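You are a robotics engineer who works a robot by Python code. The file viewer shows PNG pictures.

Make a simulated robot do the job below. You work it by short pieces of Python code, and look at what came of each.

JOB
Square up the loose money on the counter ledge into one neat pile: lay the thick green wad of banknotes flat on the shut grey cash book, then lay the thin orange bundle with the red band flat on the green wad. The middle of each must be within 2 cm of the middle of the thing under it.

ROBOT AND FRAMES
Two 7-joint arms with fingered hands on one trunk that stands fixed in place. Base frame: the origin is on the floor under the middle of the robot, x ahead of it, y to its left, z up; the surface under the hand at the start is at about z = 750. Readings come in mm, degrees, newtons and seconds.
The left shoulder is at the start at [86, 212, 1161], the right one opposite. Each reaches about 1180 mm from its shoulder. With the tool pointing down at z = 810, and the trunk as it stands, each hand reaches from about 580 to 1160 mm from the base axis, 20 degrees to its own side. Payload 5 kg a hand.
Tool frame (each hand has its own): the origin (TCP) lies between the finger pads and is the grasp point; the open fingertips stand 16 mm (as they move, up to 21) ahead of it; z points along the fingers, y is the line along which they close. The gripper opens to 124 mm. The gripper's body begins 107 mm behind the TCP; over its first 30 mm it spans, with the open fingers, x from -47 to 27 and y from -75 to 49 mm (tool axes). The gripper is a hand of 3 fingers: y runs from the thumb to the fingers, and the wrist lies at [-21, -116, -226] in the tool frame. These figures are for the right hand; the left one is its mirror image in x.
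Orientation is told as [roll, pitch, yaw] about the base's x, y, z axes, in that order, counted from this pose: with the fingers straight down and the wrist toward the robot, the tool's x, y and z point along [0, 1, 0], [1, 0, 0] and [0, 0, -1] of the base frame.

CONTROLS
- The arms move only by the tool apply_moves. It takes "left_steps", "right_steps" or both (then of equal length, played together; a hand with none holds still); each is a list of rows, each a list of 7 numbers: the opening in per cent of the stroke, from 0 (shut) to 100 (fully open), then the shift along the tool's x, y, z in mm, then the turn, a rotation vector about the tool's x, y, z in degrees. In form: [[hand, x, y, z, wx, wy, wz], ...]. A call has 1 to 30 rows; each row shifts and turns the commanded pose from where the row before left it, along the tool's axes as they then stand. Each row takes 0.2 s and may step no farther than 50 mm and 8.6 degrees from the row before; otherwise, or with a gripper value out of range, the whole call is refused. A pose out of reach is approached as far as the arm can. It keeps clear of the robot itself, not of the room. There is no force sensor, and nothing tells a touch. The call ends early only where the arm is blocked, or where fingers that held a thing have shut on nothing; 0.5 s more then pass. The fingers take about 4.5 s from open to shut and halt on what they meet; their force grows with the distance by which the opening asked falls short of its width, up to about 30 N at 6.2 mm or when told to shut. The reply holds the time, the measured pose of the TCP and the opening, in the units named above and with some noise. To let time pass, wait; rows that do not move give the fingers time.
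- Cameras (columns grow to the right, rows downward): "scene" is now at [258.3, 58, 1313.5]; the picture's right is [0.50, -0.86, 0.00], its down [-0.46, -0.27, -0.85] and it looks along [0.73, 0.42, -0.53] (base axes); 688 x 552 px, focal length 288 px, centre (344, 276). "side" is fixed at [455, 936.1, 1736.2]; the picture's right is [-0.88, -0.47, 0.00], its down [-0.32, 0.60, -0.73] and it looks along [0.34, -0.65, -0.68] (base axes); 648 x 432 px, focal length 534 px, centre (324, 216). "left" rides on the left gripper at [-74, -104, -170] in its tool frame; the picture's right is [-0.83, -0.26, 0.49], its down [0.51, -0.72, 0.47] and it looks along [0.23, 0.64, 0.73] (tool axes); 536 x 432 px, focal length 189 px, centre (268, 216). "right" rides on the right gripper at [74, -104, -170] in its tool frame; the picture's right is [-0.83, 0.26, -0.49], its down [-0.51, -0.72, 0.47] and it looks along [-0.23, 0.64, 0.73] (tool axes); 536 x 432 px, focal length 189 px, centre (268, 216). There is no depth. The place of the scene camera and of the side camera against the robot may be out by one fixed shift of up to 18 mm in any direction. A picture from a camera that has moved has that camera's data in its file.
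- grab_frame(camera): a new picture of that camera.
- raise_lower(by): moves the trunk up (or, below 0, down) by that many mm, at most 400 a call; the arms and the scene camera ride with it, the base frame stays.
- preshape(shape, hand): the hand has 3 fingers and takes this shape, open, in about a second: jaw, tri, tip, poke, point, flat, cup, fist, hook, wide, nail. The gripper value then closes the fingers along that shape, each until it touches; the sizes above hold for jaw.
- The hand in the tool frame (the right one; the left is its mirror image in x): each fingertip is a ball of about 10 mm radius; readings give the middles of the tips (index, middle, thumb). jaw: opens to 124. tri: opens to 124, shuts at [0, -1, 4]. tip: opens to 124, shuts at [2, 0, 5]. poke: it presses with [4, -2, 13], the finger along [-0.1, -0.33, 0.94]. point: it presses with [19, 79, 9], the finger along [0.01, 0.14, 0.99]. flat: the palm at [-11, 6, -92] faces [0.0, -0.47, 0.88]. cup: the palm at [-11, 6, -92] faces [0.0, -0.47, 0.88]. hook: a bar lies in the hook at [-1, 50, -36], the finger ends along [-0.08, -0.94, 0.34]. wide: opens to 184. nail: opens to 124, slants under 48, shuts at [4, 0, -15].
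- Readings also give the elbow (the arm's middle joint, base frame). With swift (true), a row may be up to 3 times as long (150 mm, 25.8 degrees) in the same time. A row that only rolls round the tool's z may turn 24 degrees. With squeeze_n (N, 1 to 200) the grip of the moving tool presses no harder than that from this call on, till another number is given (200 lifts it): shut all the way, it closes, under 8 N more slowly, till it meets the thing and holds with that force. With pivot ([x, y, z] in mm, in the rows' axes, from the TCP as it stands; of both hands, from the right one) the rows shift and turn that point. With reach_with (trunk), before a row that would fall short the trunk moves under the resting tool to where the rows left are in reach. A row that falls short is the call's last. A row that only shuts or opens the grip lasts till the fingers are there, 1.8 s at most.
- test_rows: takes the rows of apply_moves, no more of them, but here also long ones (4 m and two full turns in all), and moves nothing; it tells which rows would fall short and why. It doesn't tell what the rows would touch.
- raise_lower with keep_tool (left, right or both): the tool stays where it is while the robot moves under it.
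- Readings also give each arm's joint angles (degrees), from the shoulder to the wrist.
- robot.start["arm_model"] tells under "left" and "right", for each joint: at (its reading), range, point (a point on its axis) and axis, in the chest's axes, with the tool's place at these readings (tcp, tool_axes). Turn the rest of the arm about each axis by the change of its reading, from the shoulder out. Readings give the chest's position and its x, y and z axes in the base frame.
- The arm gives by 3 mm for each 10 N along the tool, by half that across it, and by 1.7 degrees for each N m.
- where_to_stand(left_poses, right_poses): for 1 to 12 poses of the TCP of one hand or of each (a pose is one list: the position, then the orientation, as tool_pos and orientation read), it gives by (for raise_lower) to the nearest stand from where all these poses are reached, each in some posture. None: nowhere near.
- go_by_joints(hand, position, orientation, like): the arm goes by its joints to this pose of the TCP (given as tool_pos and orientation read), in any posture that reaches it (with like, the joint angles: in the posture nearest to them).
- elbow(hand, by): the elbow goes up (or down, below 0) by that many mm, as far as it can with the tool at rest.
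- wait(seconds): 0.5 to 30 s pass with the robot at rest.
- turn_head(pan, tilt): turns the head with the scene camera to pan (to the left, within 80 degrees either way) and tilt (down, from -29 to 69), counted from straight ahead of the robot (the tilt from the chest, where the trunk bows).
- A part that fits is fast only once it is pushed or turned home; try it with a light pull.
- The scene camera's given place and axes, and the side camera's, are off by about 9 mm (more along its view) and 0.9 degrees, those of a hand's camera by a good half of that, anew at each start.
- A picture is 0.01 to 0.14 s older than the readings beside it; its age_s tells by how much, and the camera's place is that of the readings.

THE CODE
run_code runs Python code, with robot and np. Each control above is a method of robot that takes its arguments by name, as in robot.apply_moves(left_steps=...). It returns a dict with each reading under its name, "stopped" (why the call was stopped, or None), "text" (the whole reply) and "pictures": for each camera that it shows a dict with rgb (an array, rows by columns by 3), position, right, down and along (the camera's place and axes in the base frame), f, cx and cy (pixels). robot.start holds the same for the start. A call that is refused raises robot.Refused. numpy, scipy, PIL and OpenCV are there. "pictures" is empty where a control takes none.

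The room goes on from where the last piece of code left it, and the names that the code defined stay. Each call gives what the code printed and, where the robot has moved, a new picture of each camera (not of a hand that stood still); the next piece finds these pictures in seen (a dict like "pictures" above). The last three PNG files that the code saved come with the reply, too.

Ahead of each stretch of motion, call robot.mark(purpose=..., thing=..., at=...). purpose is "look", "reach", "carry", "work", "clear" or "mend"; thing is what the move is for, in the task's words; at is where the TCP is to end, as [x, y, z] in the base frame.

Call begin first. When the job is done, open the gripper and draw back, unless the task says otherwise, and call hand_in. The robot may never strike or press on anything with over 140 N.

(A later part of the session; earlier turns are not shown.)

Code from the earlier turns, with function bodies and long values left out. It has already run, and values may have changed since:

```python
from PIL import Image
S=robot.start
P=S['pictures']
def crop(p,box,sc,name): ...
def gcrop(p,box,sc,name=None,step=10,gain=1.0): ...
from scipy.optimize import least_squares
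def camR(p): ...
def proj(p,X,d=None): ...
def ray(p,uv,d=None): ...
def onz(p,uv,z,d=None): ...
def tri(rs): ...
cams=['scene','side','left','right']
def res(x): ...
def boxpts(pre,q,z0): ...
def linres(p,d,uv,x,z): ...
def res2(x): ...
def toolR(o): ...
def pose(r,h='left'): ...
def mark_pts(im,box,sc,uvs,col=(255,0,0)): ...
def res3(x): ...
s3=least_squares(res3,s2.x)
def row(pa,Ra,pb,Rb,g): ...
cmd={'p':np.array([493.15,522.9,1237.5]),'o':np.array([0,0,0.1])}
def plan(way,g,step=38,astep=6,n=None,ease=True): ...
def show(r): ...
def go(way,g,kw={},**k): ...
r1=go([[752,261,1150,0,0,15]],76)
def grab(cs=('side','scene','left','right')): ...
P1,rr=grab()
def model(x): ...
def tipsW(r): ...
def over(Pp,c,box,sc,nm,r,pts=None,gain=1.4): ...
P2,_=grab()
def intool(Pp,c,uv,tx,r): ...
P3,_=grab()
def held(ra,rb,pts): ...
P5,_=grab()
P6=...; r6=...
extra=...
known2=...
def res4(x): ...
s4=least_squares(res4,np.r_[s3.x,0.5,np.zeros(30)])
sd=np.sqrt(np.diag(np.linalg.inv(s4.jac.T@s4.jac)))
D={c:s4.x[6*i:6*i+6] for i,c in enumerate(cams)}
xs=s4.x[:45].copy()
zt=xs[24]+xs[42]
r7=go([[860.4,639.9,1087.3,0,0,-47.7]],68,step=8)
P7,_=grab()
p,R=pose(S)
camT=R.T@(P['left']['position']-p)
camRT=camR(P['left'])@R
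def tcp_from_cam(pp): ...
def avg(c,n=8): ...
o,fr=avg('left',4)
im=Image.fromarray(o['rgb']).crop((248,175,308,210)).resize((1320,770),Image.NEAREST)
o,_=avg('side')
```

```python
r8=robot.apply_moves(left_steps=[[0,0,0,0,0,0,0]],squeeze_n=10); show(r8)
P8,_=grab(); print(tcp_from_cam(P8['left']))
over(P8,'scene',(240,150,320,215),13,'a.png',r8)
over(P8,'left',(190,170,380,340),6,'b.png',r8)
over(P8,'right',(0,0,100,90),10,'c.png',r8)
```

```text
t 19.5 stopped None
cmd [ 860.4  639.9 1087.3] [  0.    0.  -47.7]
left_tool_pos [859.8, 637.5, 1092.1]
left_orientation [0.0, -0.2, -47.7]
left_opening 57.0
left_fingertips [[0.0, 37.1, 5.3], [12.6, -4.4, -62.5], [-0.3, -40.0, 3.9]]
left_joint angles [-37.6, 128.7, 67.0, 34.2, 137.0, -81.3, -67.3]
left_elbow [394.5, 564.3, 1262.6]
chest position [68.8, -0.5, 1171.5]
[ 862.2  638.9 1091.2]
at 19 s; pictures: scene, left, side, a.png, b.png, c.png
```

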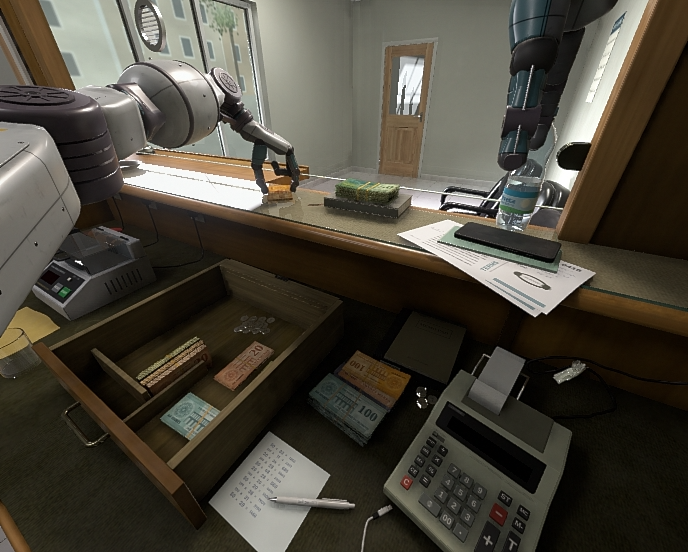

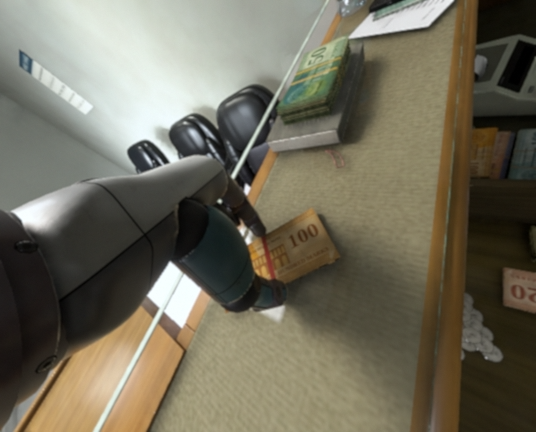

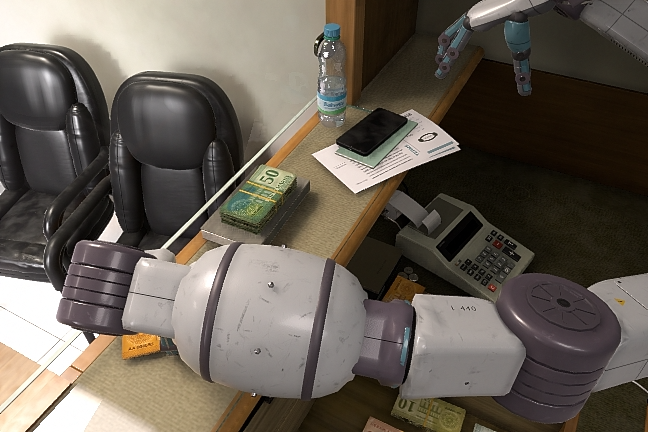

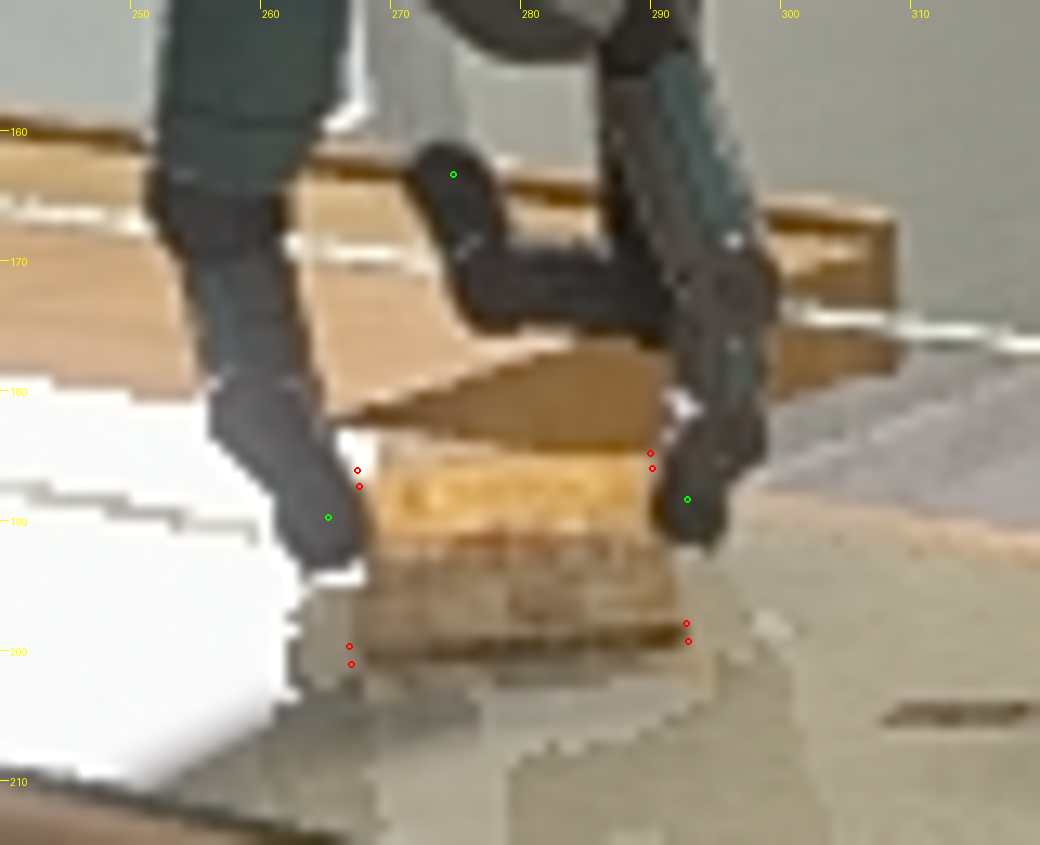

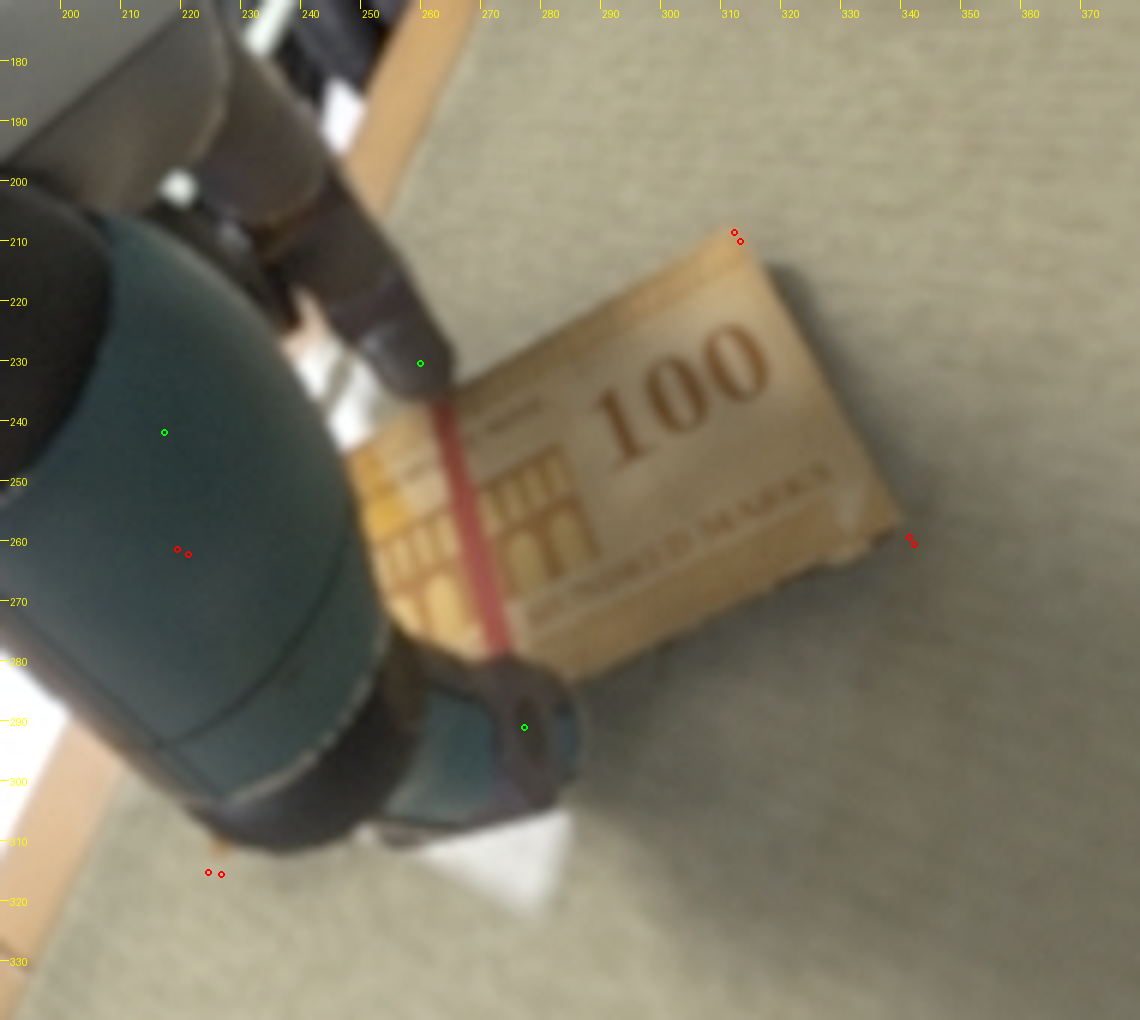

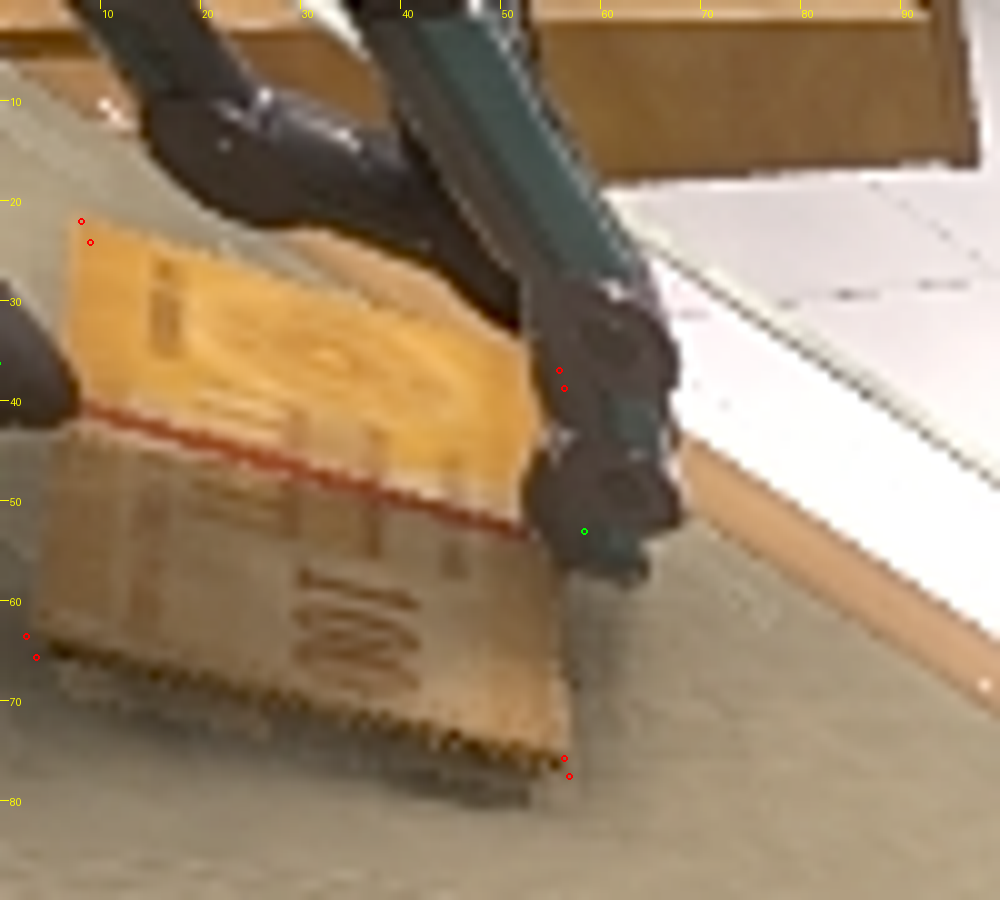

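```python
robot.mark(purpose='carry',thing='thin orange bundle with the red band',at=[877,370,1142])
r9=go([[860.4,639.9,1106,0,0,-47.7]],0,n=4,ease=False)
P9,_=grab(); print(tcp_from_cam(P9['left']))
over(P9,'scene',(240,150,320,215),13,'a.png',r9)
over(P9,'left',(190,170,380,340),6,'b.png',r9)
over(P9,'right',(0,0,100,90),10,'c.png',r9)
```

```text
t 20.5 stopped stopped in row 4 (left hand): the held thing left the tool; the commanded pose is now the measured one
cmd [ 860.4  639.9 1106. ] [  0.    0.  -47.7]
left_tool_pos [861.4, 637.9, 1106.2]
left_orientation [-0.1, 0.0, -47.7]
left_opening 37.2
left_fingertips [[-1.6, 27.8, 5.6], [11.7, -5.0, -58.6], [1.4, -30.0, 4.0]]
left_joint angles [-36.8, 129.8, 67.0, 32.4, 136.8, -82.9, -67.2]
left_elbow [399.3, 560.1, 1266.8]
chest position [68.9, -0.8, 1172.7]
[ 861.9  637.  1105.3]
at 21 s; pictures: scene, left, side, a.png, b.png, c.png
```

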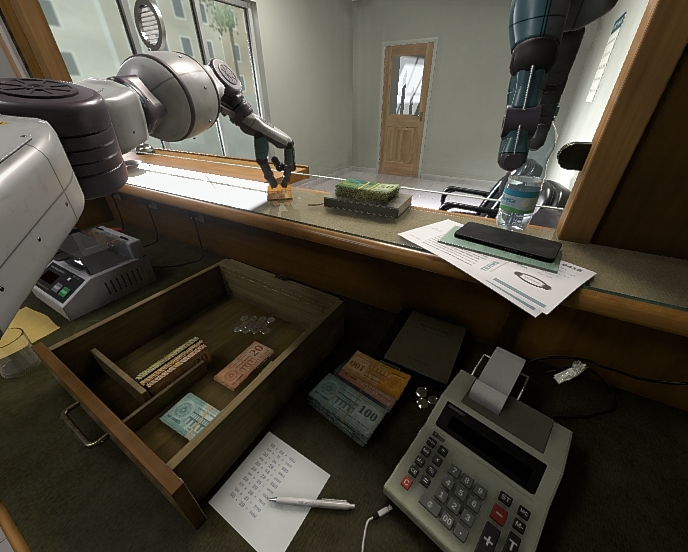

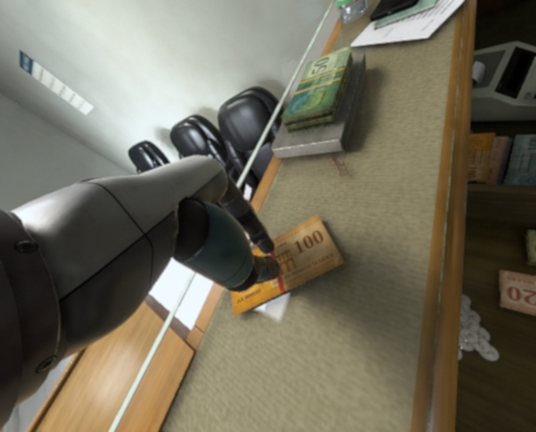

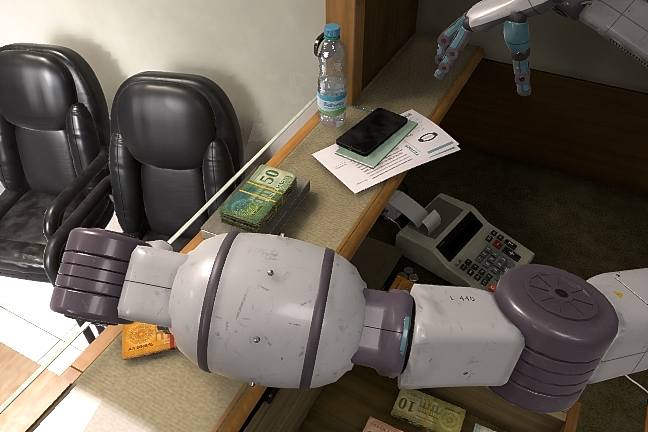

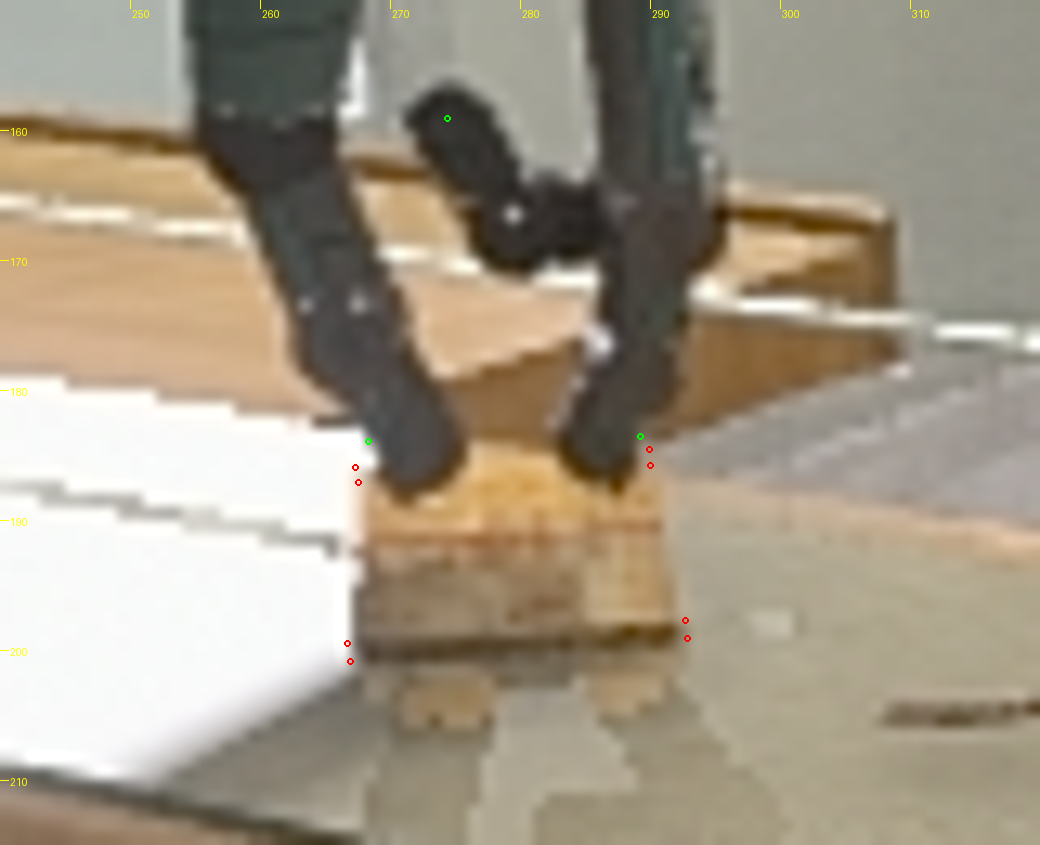

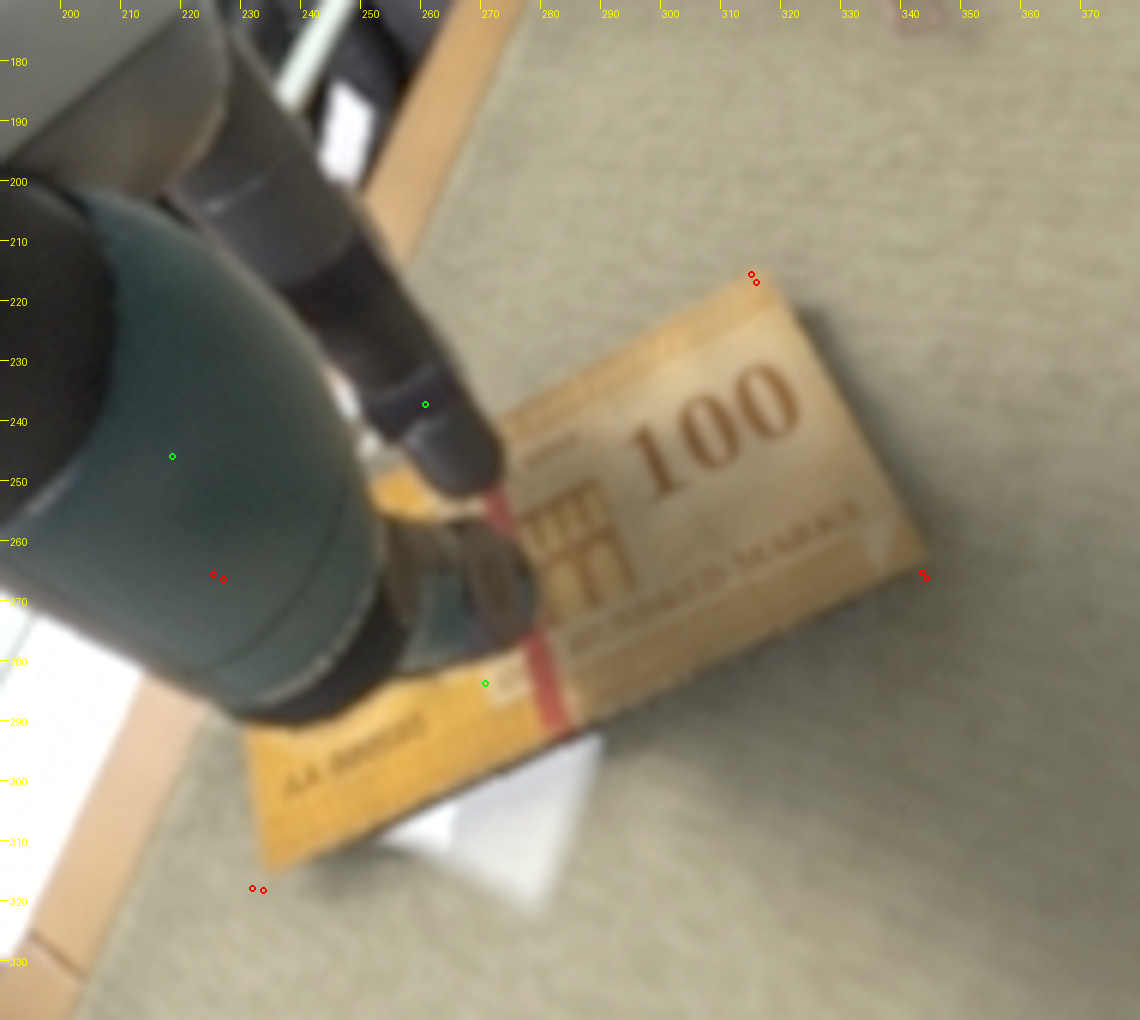

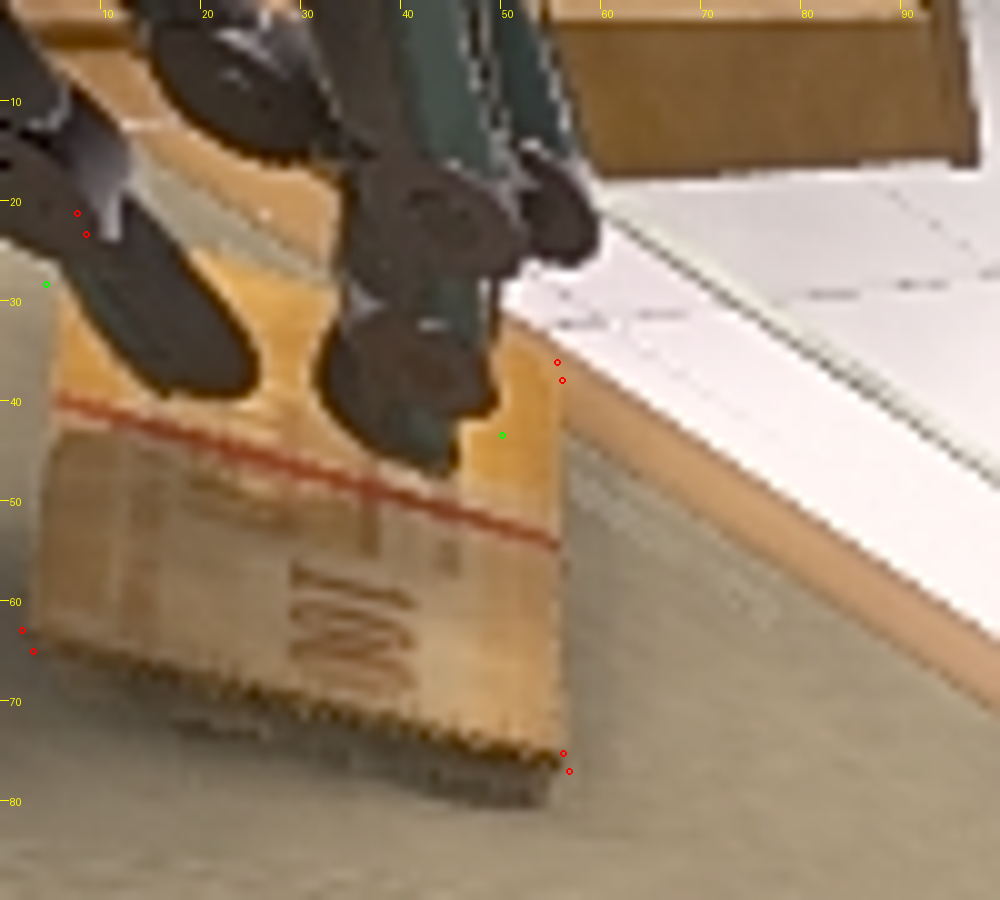

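```python
cmd['p']=np.array([861.5,637.6,1105.8]); cmd['o']=np.array([-0.1,0,-47.7])
robot.mark(purpose='mend',thing='thin orange bundle with the red band',at=[860,639,1085])
r10=robot.preshape(shape='nail',hand='left'); show(r10)
r11=robot.apply_moves(left_steps=[[57,0,0,0,0,0,0]]); show(r11)
P11,_=grab(); print(tcp_from_cam(P11['left']))
over(P11,'scene',(240,135,320,215),13,'a.png',r11)
over(P11,'left',(190,170,380,340),6,'b.png',r11)
over(P11,'right',(0,0,100,90),10,'c.png',r11)
```

```text
t 22.4 stopped None
cmd [ 861.5  637.6 1105.8] [ -0.1   0.  -47.7]
left_tool_pos [861.6, 637.9, 1106.0]
left_orientation [-0.1, 0.0, -47.7]
left_opening 117.4
left_fingertips [[-0.1, 68.9, 4.0], [13.5, -4.1, -56.9], [-0.1, -66.7, 3.7]]
left_joint angles [-36.8, 129.7, 67.0, 32.5, 136.7, -82.8, -67.1]
left_elbow [399.3, 560.1, 1266.8]
chest position [68.9, -0.6, 1172.7]
t 24.4 stopped None
cmd [ 861.5  637.6 1105.8] [ -0.1   0.  -47.7]
left_tool_pos [861.6, 637.8, 1106.0]
left_orientation [-0.1, 0.0, -47.7]
left_opening 71.2
left_fingertips [[-0.3, 44.8, 3.6], [13.5, -4.1, -56.9], [0.0, -45.0, 3.2]]
left_joint angles [-36.8, 129.8, 67.0, 32.5, 136.7, -82.8, -67.1]
left_elbow [399.3, 560.1, 1266.8]
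chest position [68.9, -0.6, 1172.7]
[ 861.9  637.  1105.2]
at 24 s; pictures: scene, left, side, a.png, b.png, c.png
```

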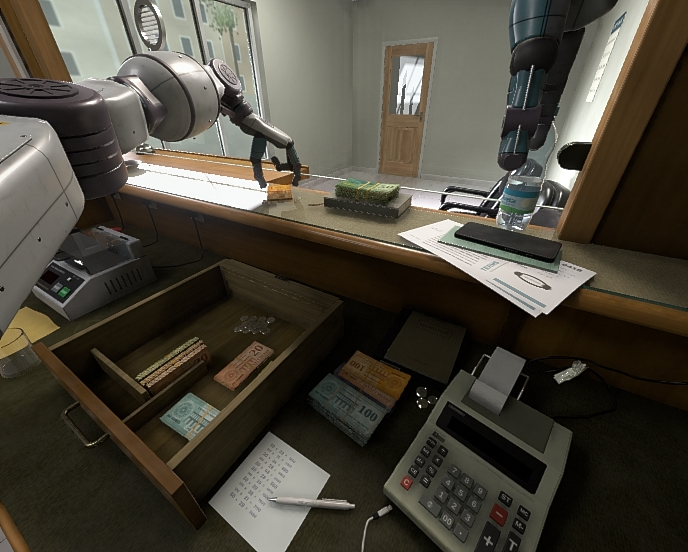

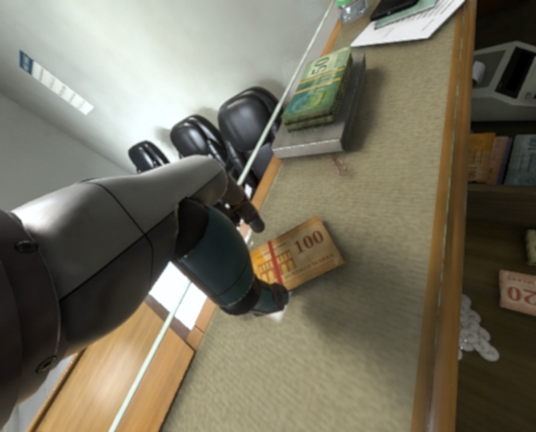

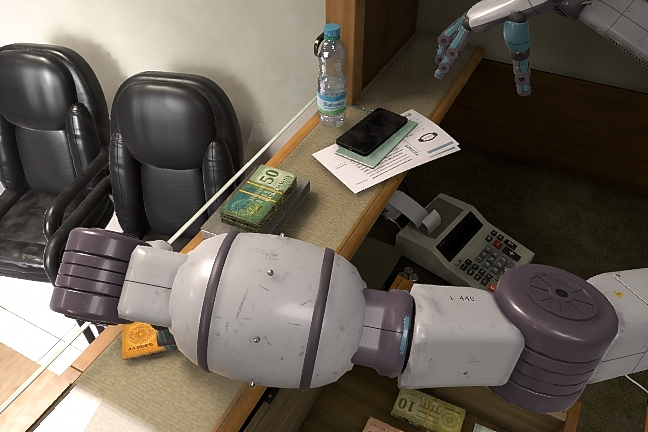

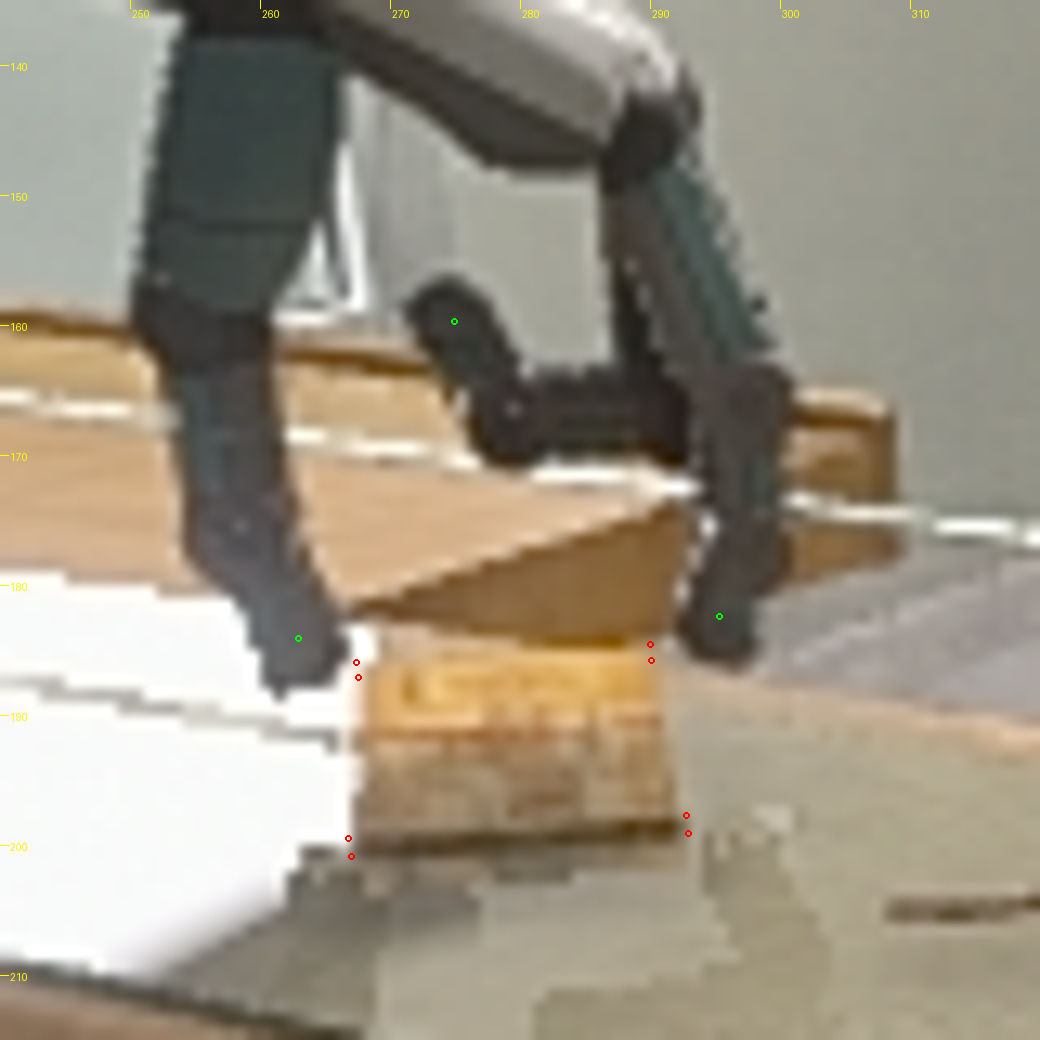

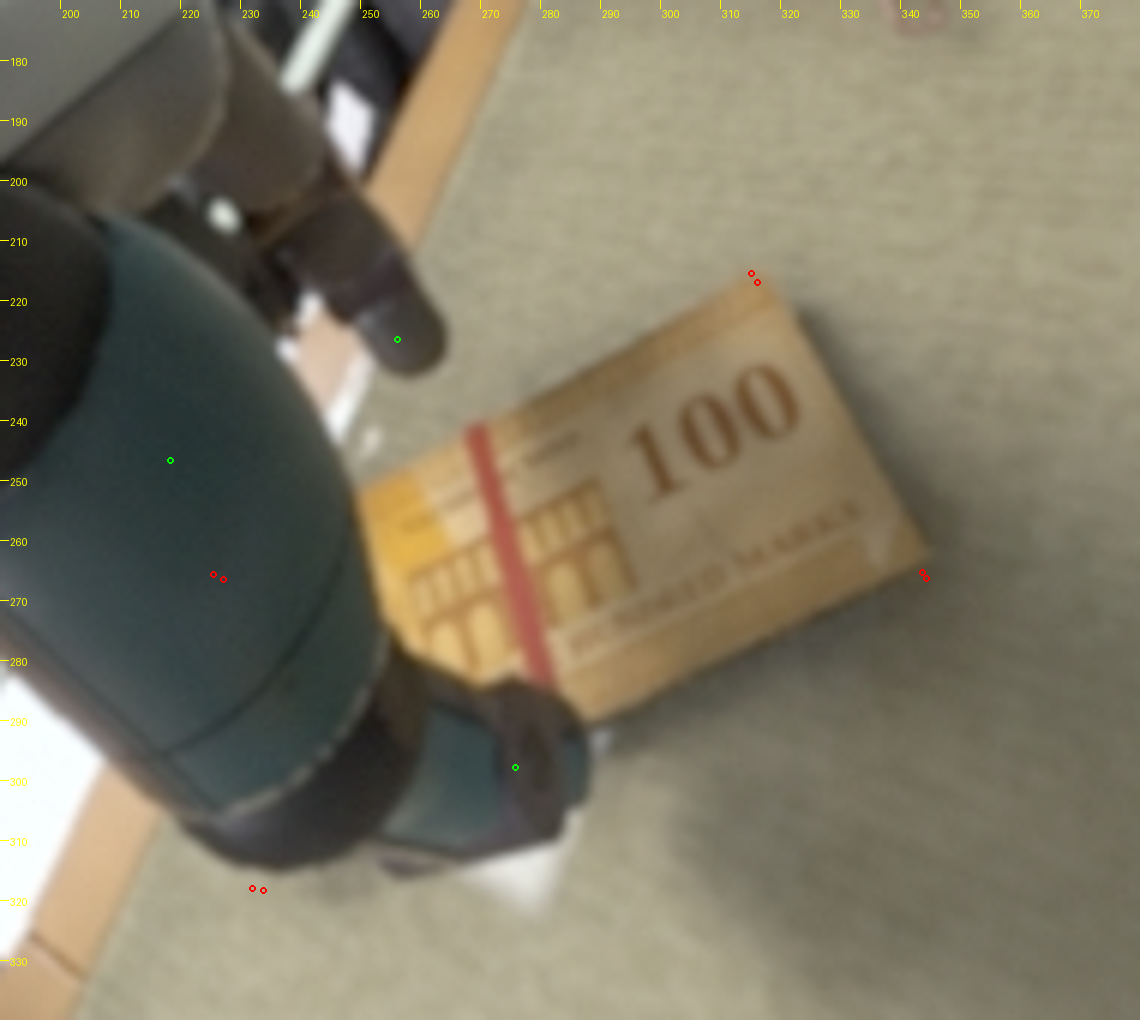

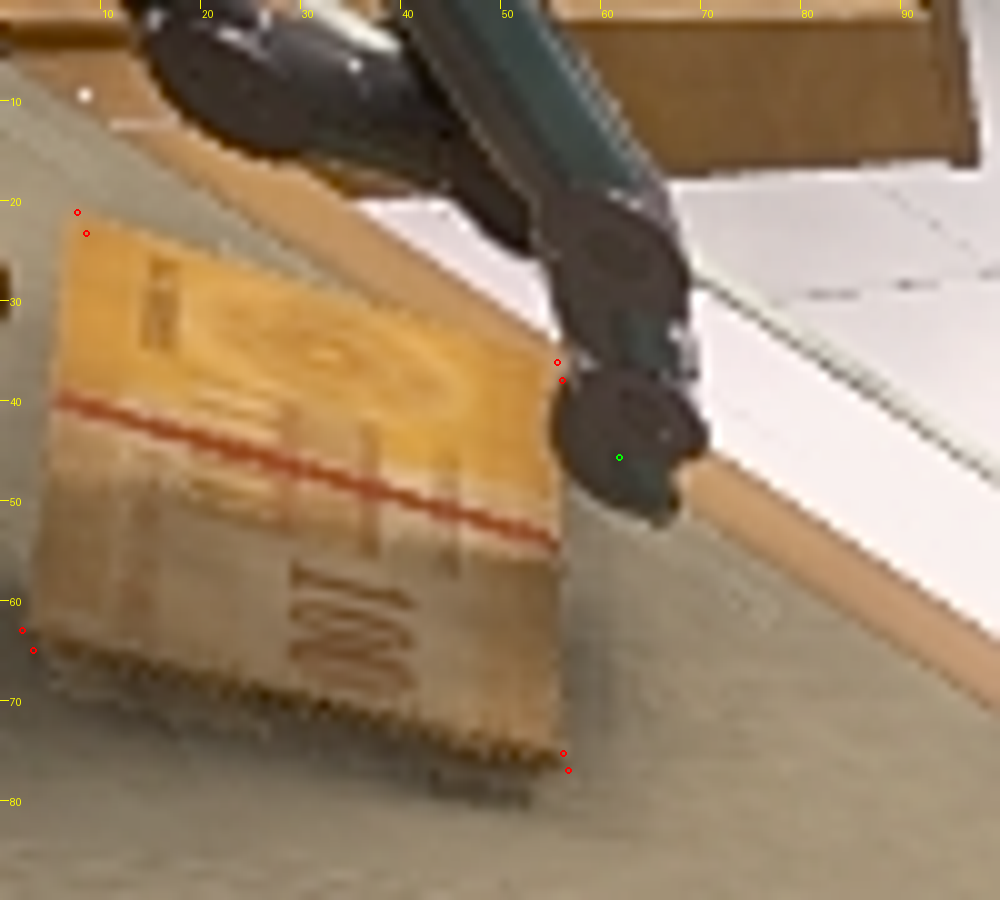

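```python
robot.mark(purpose='look',thing='thin orange bundle with the red band',at=[861,638,1106])
tab=[(r11['left_opening'],r11['left_fingertips'])]; ims=[]
for g in (51,46.5,42):
    rr=robot.apply_moves(left_steps=[[g,0,0,0,0,0,0]]); print(g,rr['t'],rr['left_opening'],rr['left_fingertips']); tab.append((rr['left_opening'],rr['left_fingertips']))
    o,_=avg('scene',3); box=(245,160,310,205); im=gcrop(o,box,12,gain=1.3); mark_pts(im,box,12,proj(o,tipsW(rr),D['scene']),(0,255,0)); ims.append(im)
r12=rr
W=Image.new('RGB',(ims[0].width,ims[0].height*3))
for i,im in enumerate(ims): W.paste(im,(0,i*im.height))
W.save('a.png')
P12,_=grab()
over(P12,'left',(190,170,380,340),6,'b.png',r12)
over(P12,'right',(0,0,100,90),10,'c.png',r12)
```

```text
51 25.2 67.9 [[0.0, 41.0, 3.7], [13.1, -5.1, -57.5], [-0.4, -39.8, -2.0]]
46.5 26.1 61.0 [[-1.2, 36.1, -3.8], [13.4, -3.8, -58.3], [-1.5, -36.7, -6.9]]
42 27.1 54.1 [[-2.3, 35.0, -10.0], [12.7, -4.5, -56.9], [-1.6, -36.2, -12.1]]
at 27 s; pictures: scene, left, side, a.png, b.png, c.png
```

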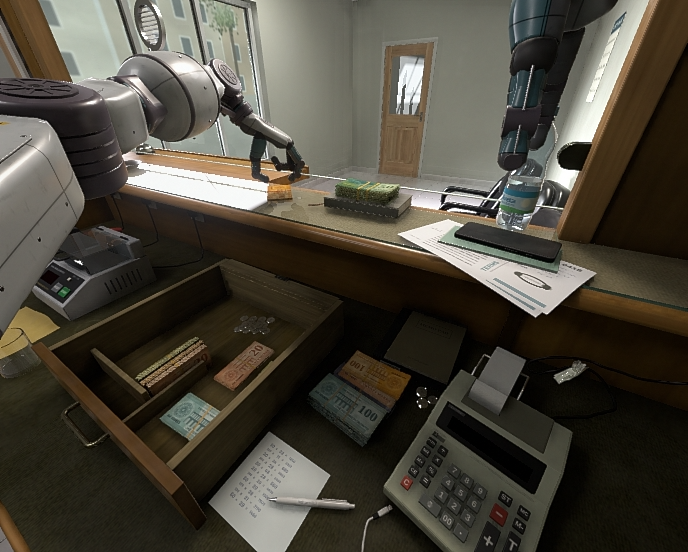

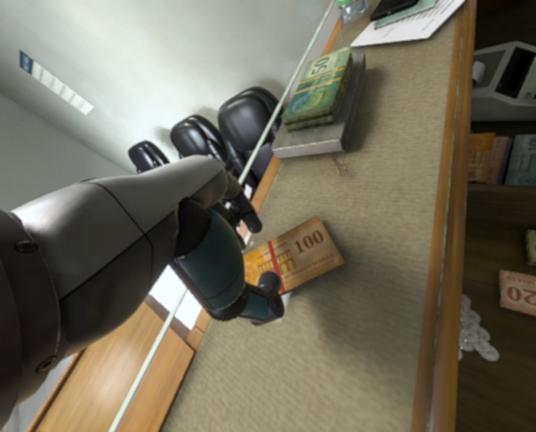

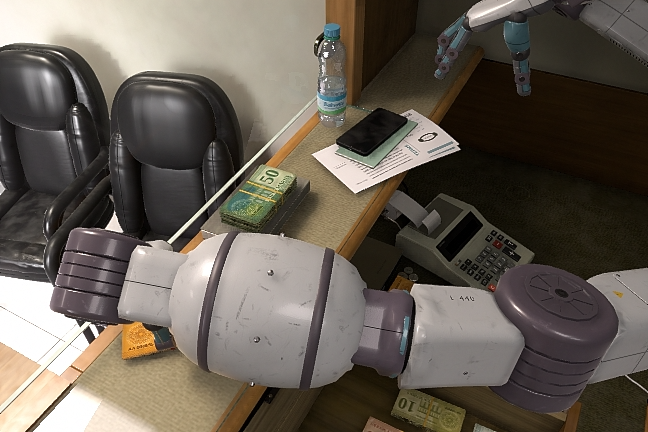

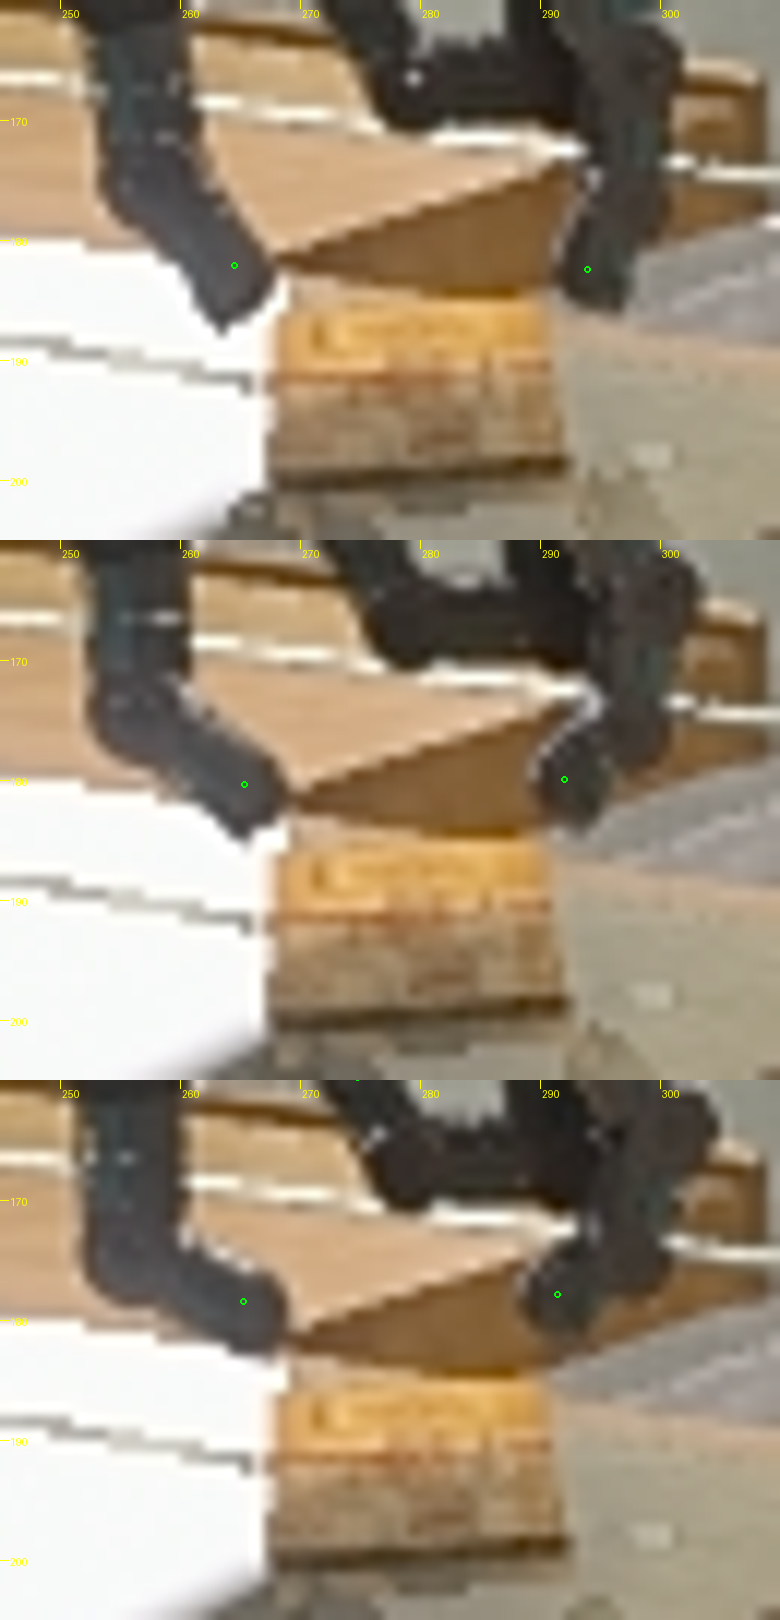

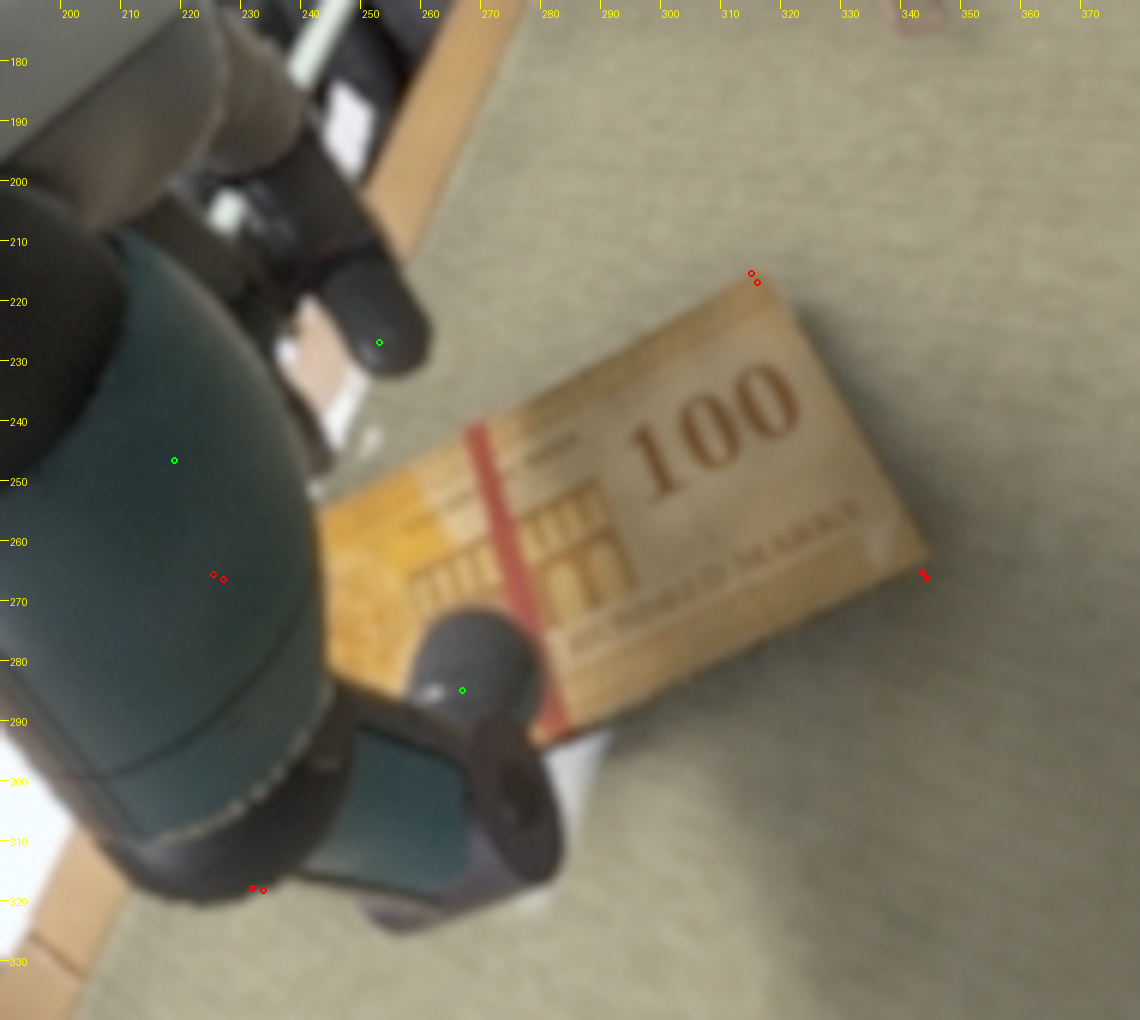

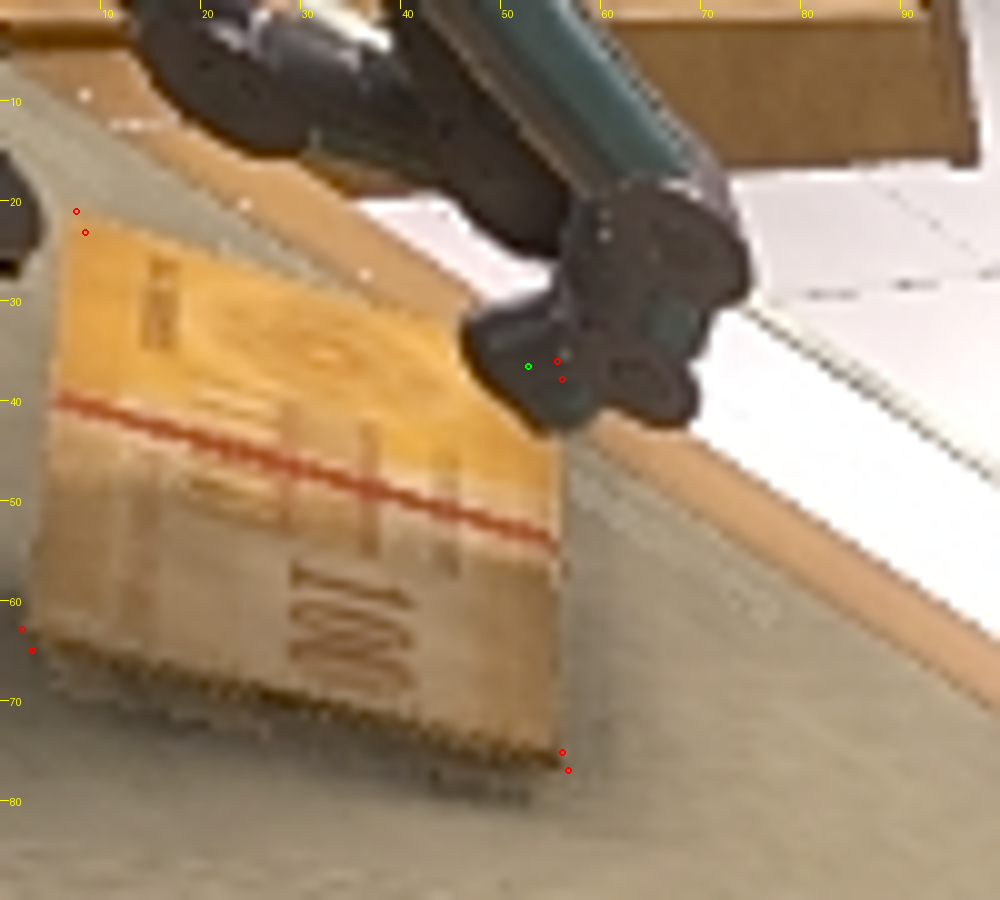

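```python
for g,th,ix,pip in ((51,(263.5,187.75),(296.7,186.1),(302,166.5)),(46.5,(265.2,185.1),(293.3,184.25),(303.3,165.5)),(42,(268.2,182.9),(291.25,181.3),(304.9,164))):
    print(g,'thumb nail',intool(P12,'scene',th,-6,r12),'index nail',intool(P12,'scene',ix,-6,r12),'PIP',intool(P12,'scene',pip,-10,r12))
print('tip shape PIP',intool(P8,'scene',(300,172.5),-10,r8))
zt=1079.8
q={n:onz(P12['left'],uv,zt,D['left']) for n,uv in dict(FR=(318,214.3),NR=(345,262.7),bandF=(269.5,240.3),bandN=(283,292.3),F2=(243.5,254.3)).items()}
q['NL']=onz(P9['left'],(234.5,315.3),zt,D['left'])
p,R=pose(r12); pc=tcp_from_cam(P12['left']); print(p,pc)
for n,v in q.items(): print(n,v,R.T@(v-p),R.T@(v-pc))
for n,uv in dict(N=(267.7,191.3),F=(291.0,190.3)).items():
    v=intool(P12,'scene',uv,0,r12); print('scene band',n,v)
for n,uv in dict(N=(5.3,40),F=(55.8,54.4)).items():
    v=onz(P12['right'],uv,zt,D['right']); print('right band',n,R.T@(v-p))
```

```text
51 thumb nail [ -6.  -44.6  11.6] index nail [-6.  47.3 12.7] PIP [-10.   66.4 -40.3]
46.5 thumb nail [ -6.  -38.9   4.7] index nail [-6.  38.3  7. ] PIP [-10.   70.2 -42.7]
42 thumb nail [ -6.  -30.   -0.8] index nail [-6.  33.4 -1.5] PIP [-10.   74.8 -46.4]
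tip shape PIP [-10.   60.6 -39.5]
[ 861.6  637.8 1106. ] [ 861.9  637.  1105.2]
FR [ 828.1  566.  1079.8] [-73.   30.6  26.3] [-72.8  29.8  25.6]
NR [ 784.8  615.5 1079.8] [-71.8 -35.1  26.3] [-71.5 -35.9  25.6]
bandF [ 880.8  611.8 1079.8] [-3.3 32.1 26.2] [-3.1 31.4 25.4]
bandN [ 838.   664.  1079.8] [  0.2 -35.3  26.2] [  0.5 -36.   25.4]
F2 [ 912.4  639.4 1079.8] [38.6 33.  26.1] [38.9 32.2 25.4]
NL [ 886.8  708.4 1079.8] [ 66.2 -35.2  26.1] [ 66.4 -36.   25.3]
scene band N [  0.  -34.9  23.7]
scene band F [ 0.  30.3 25.1]
right band N [  3.  -36.8  26.2]
right band F [ 0.8 30.8 26.2]
at 27 s; pictures: none, as the robot has not moved
```

```python
robot.mark(purpose='reach',thing='thin orange bundle with the red band',at=[859,639,1077])
Rc=toolR(cmd['o']); tgt=cmd['p']+Rc@np.array([-1.3,-2.6,0]); print(tgt)
r13=go([[tgt[0],tgt[1],1090,0,0,-47.7],[tgt[0],tgt[1],1077.3,0,0,-47.7]],46,n=5)
P13,_=grab(); print(tcp_from_cam(P13['left']))
over(P13,'scene',(240,150,320,215),13,'a.png',r13,[])
over(P13,'left',(190,170,380,340),6,'b.png',r13,[])
over(P13,'right',(0,0,100,90),10,'c.png',r13,[])
```

```text
[ 858.8  638.6 1105.8]
t 28.6 stopped None
cmd [ 858.8  638.6 1077.3] [  0.    0.  -47.7]
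left_tool_pos [859.0, 639.8, 1078.9]
left_orientation [0.0, -0.2, -47.6]
left_opening 56.4
left_fingertips [[-1.2, 39.3, -7.3], [13.6, -3.8, -56.0], [-2.3, -39.0, -9.3]]
left_joint angles [-37.9, 127.6, 67.0, 36.2, 136.7, -80.0, -67.0]
left_elbow [387.9, 569.0, 1255.6]
chest position [68.5, -1.0, 1172.7]
[ 859.6  639.9 1079.4]
at 29 s; pictures: scene, left, side, a.png, b.png, c.png
```

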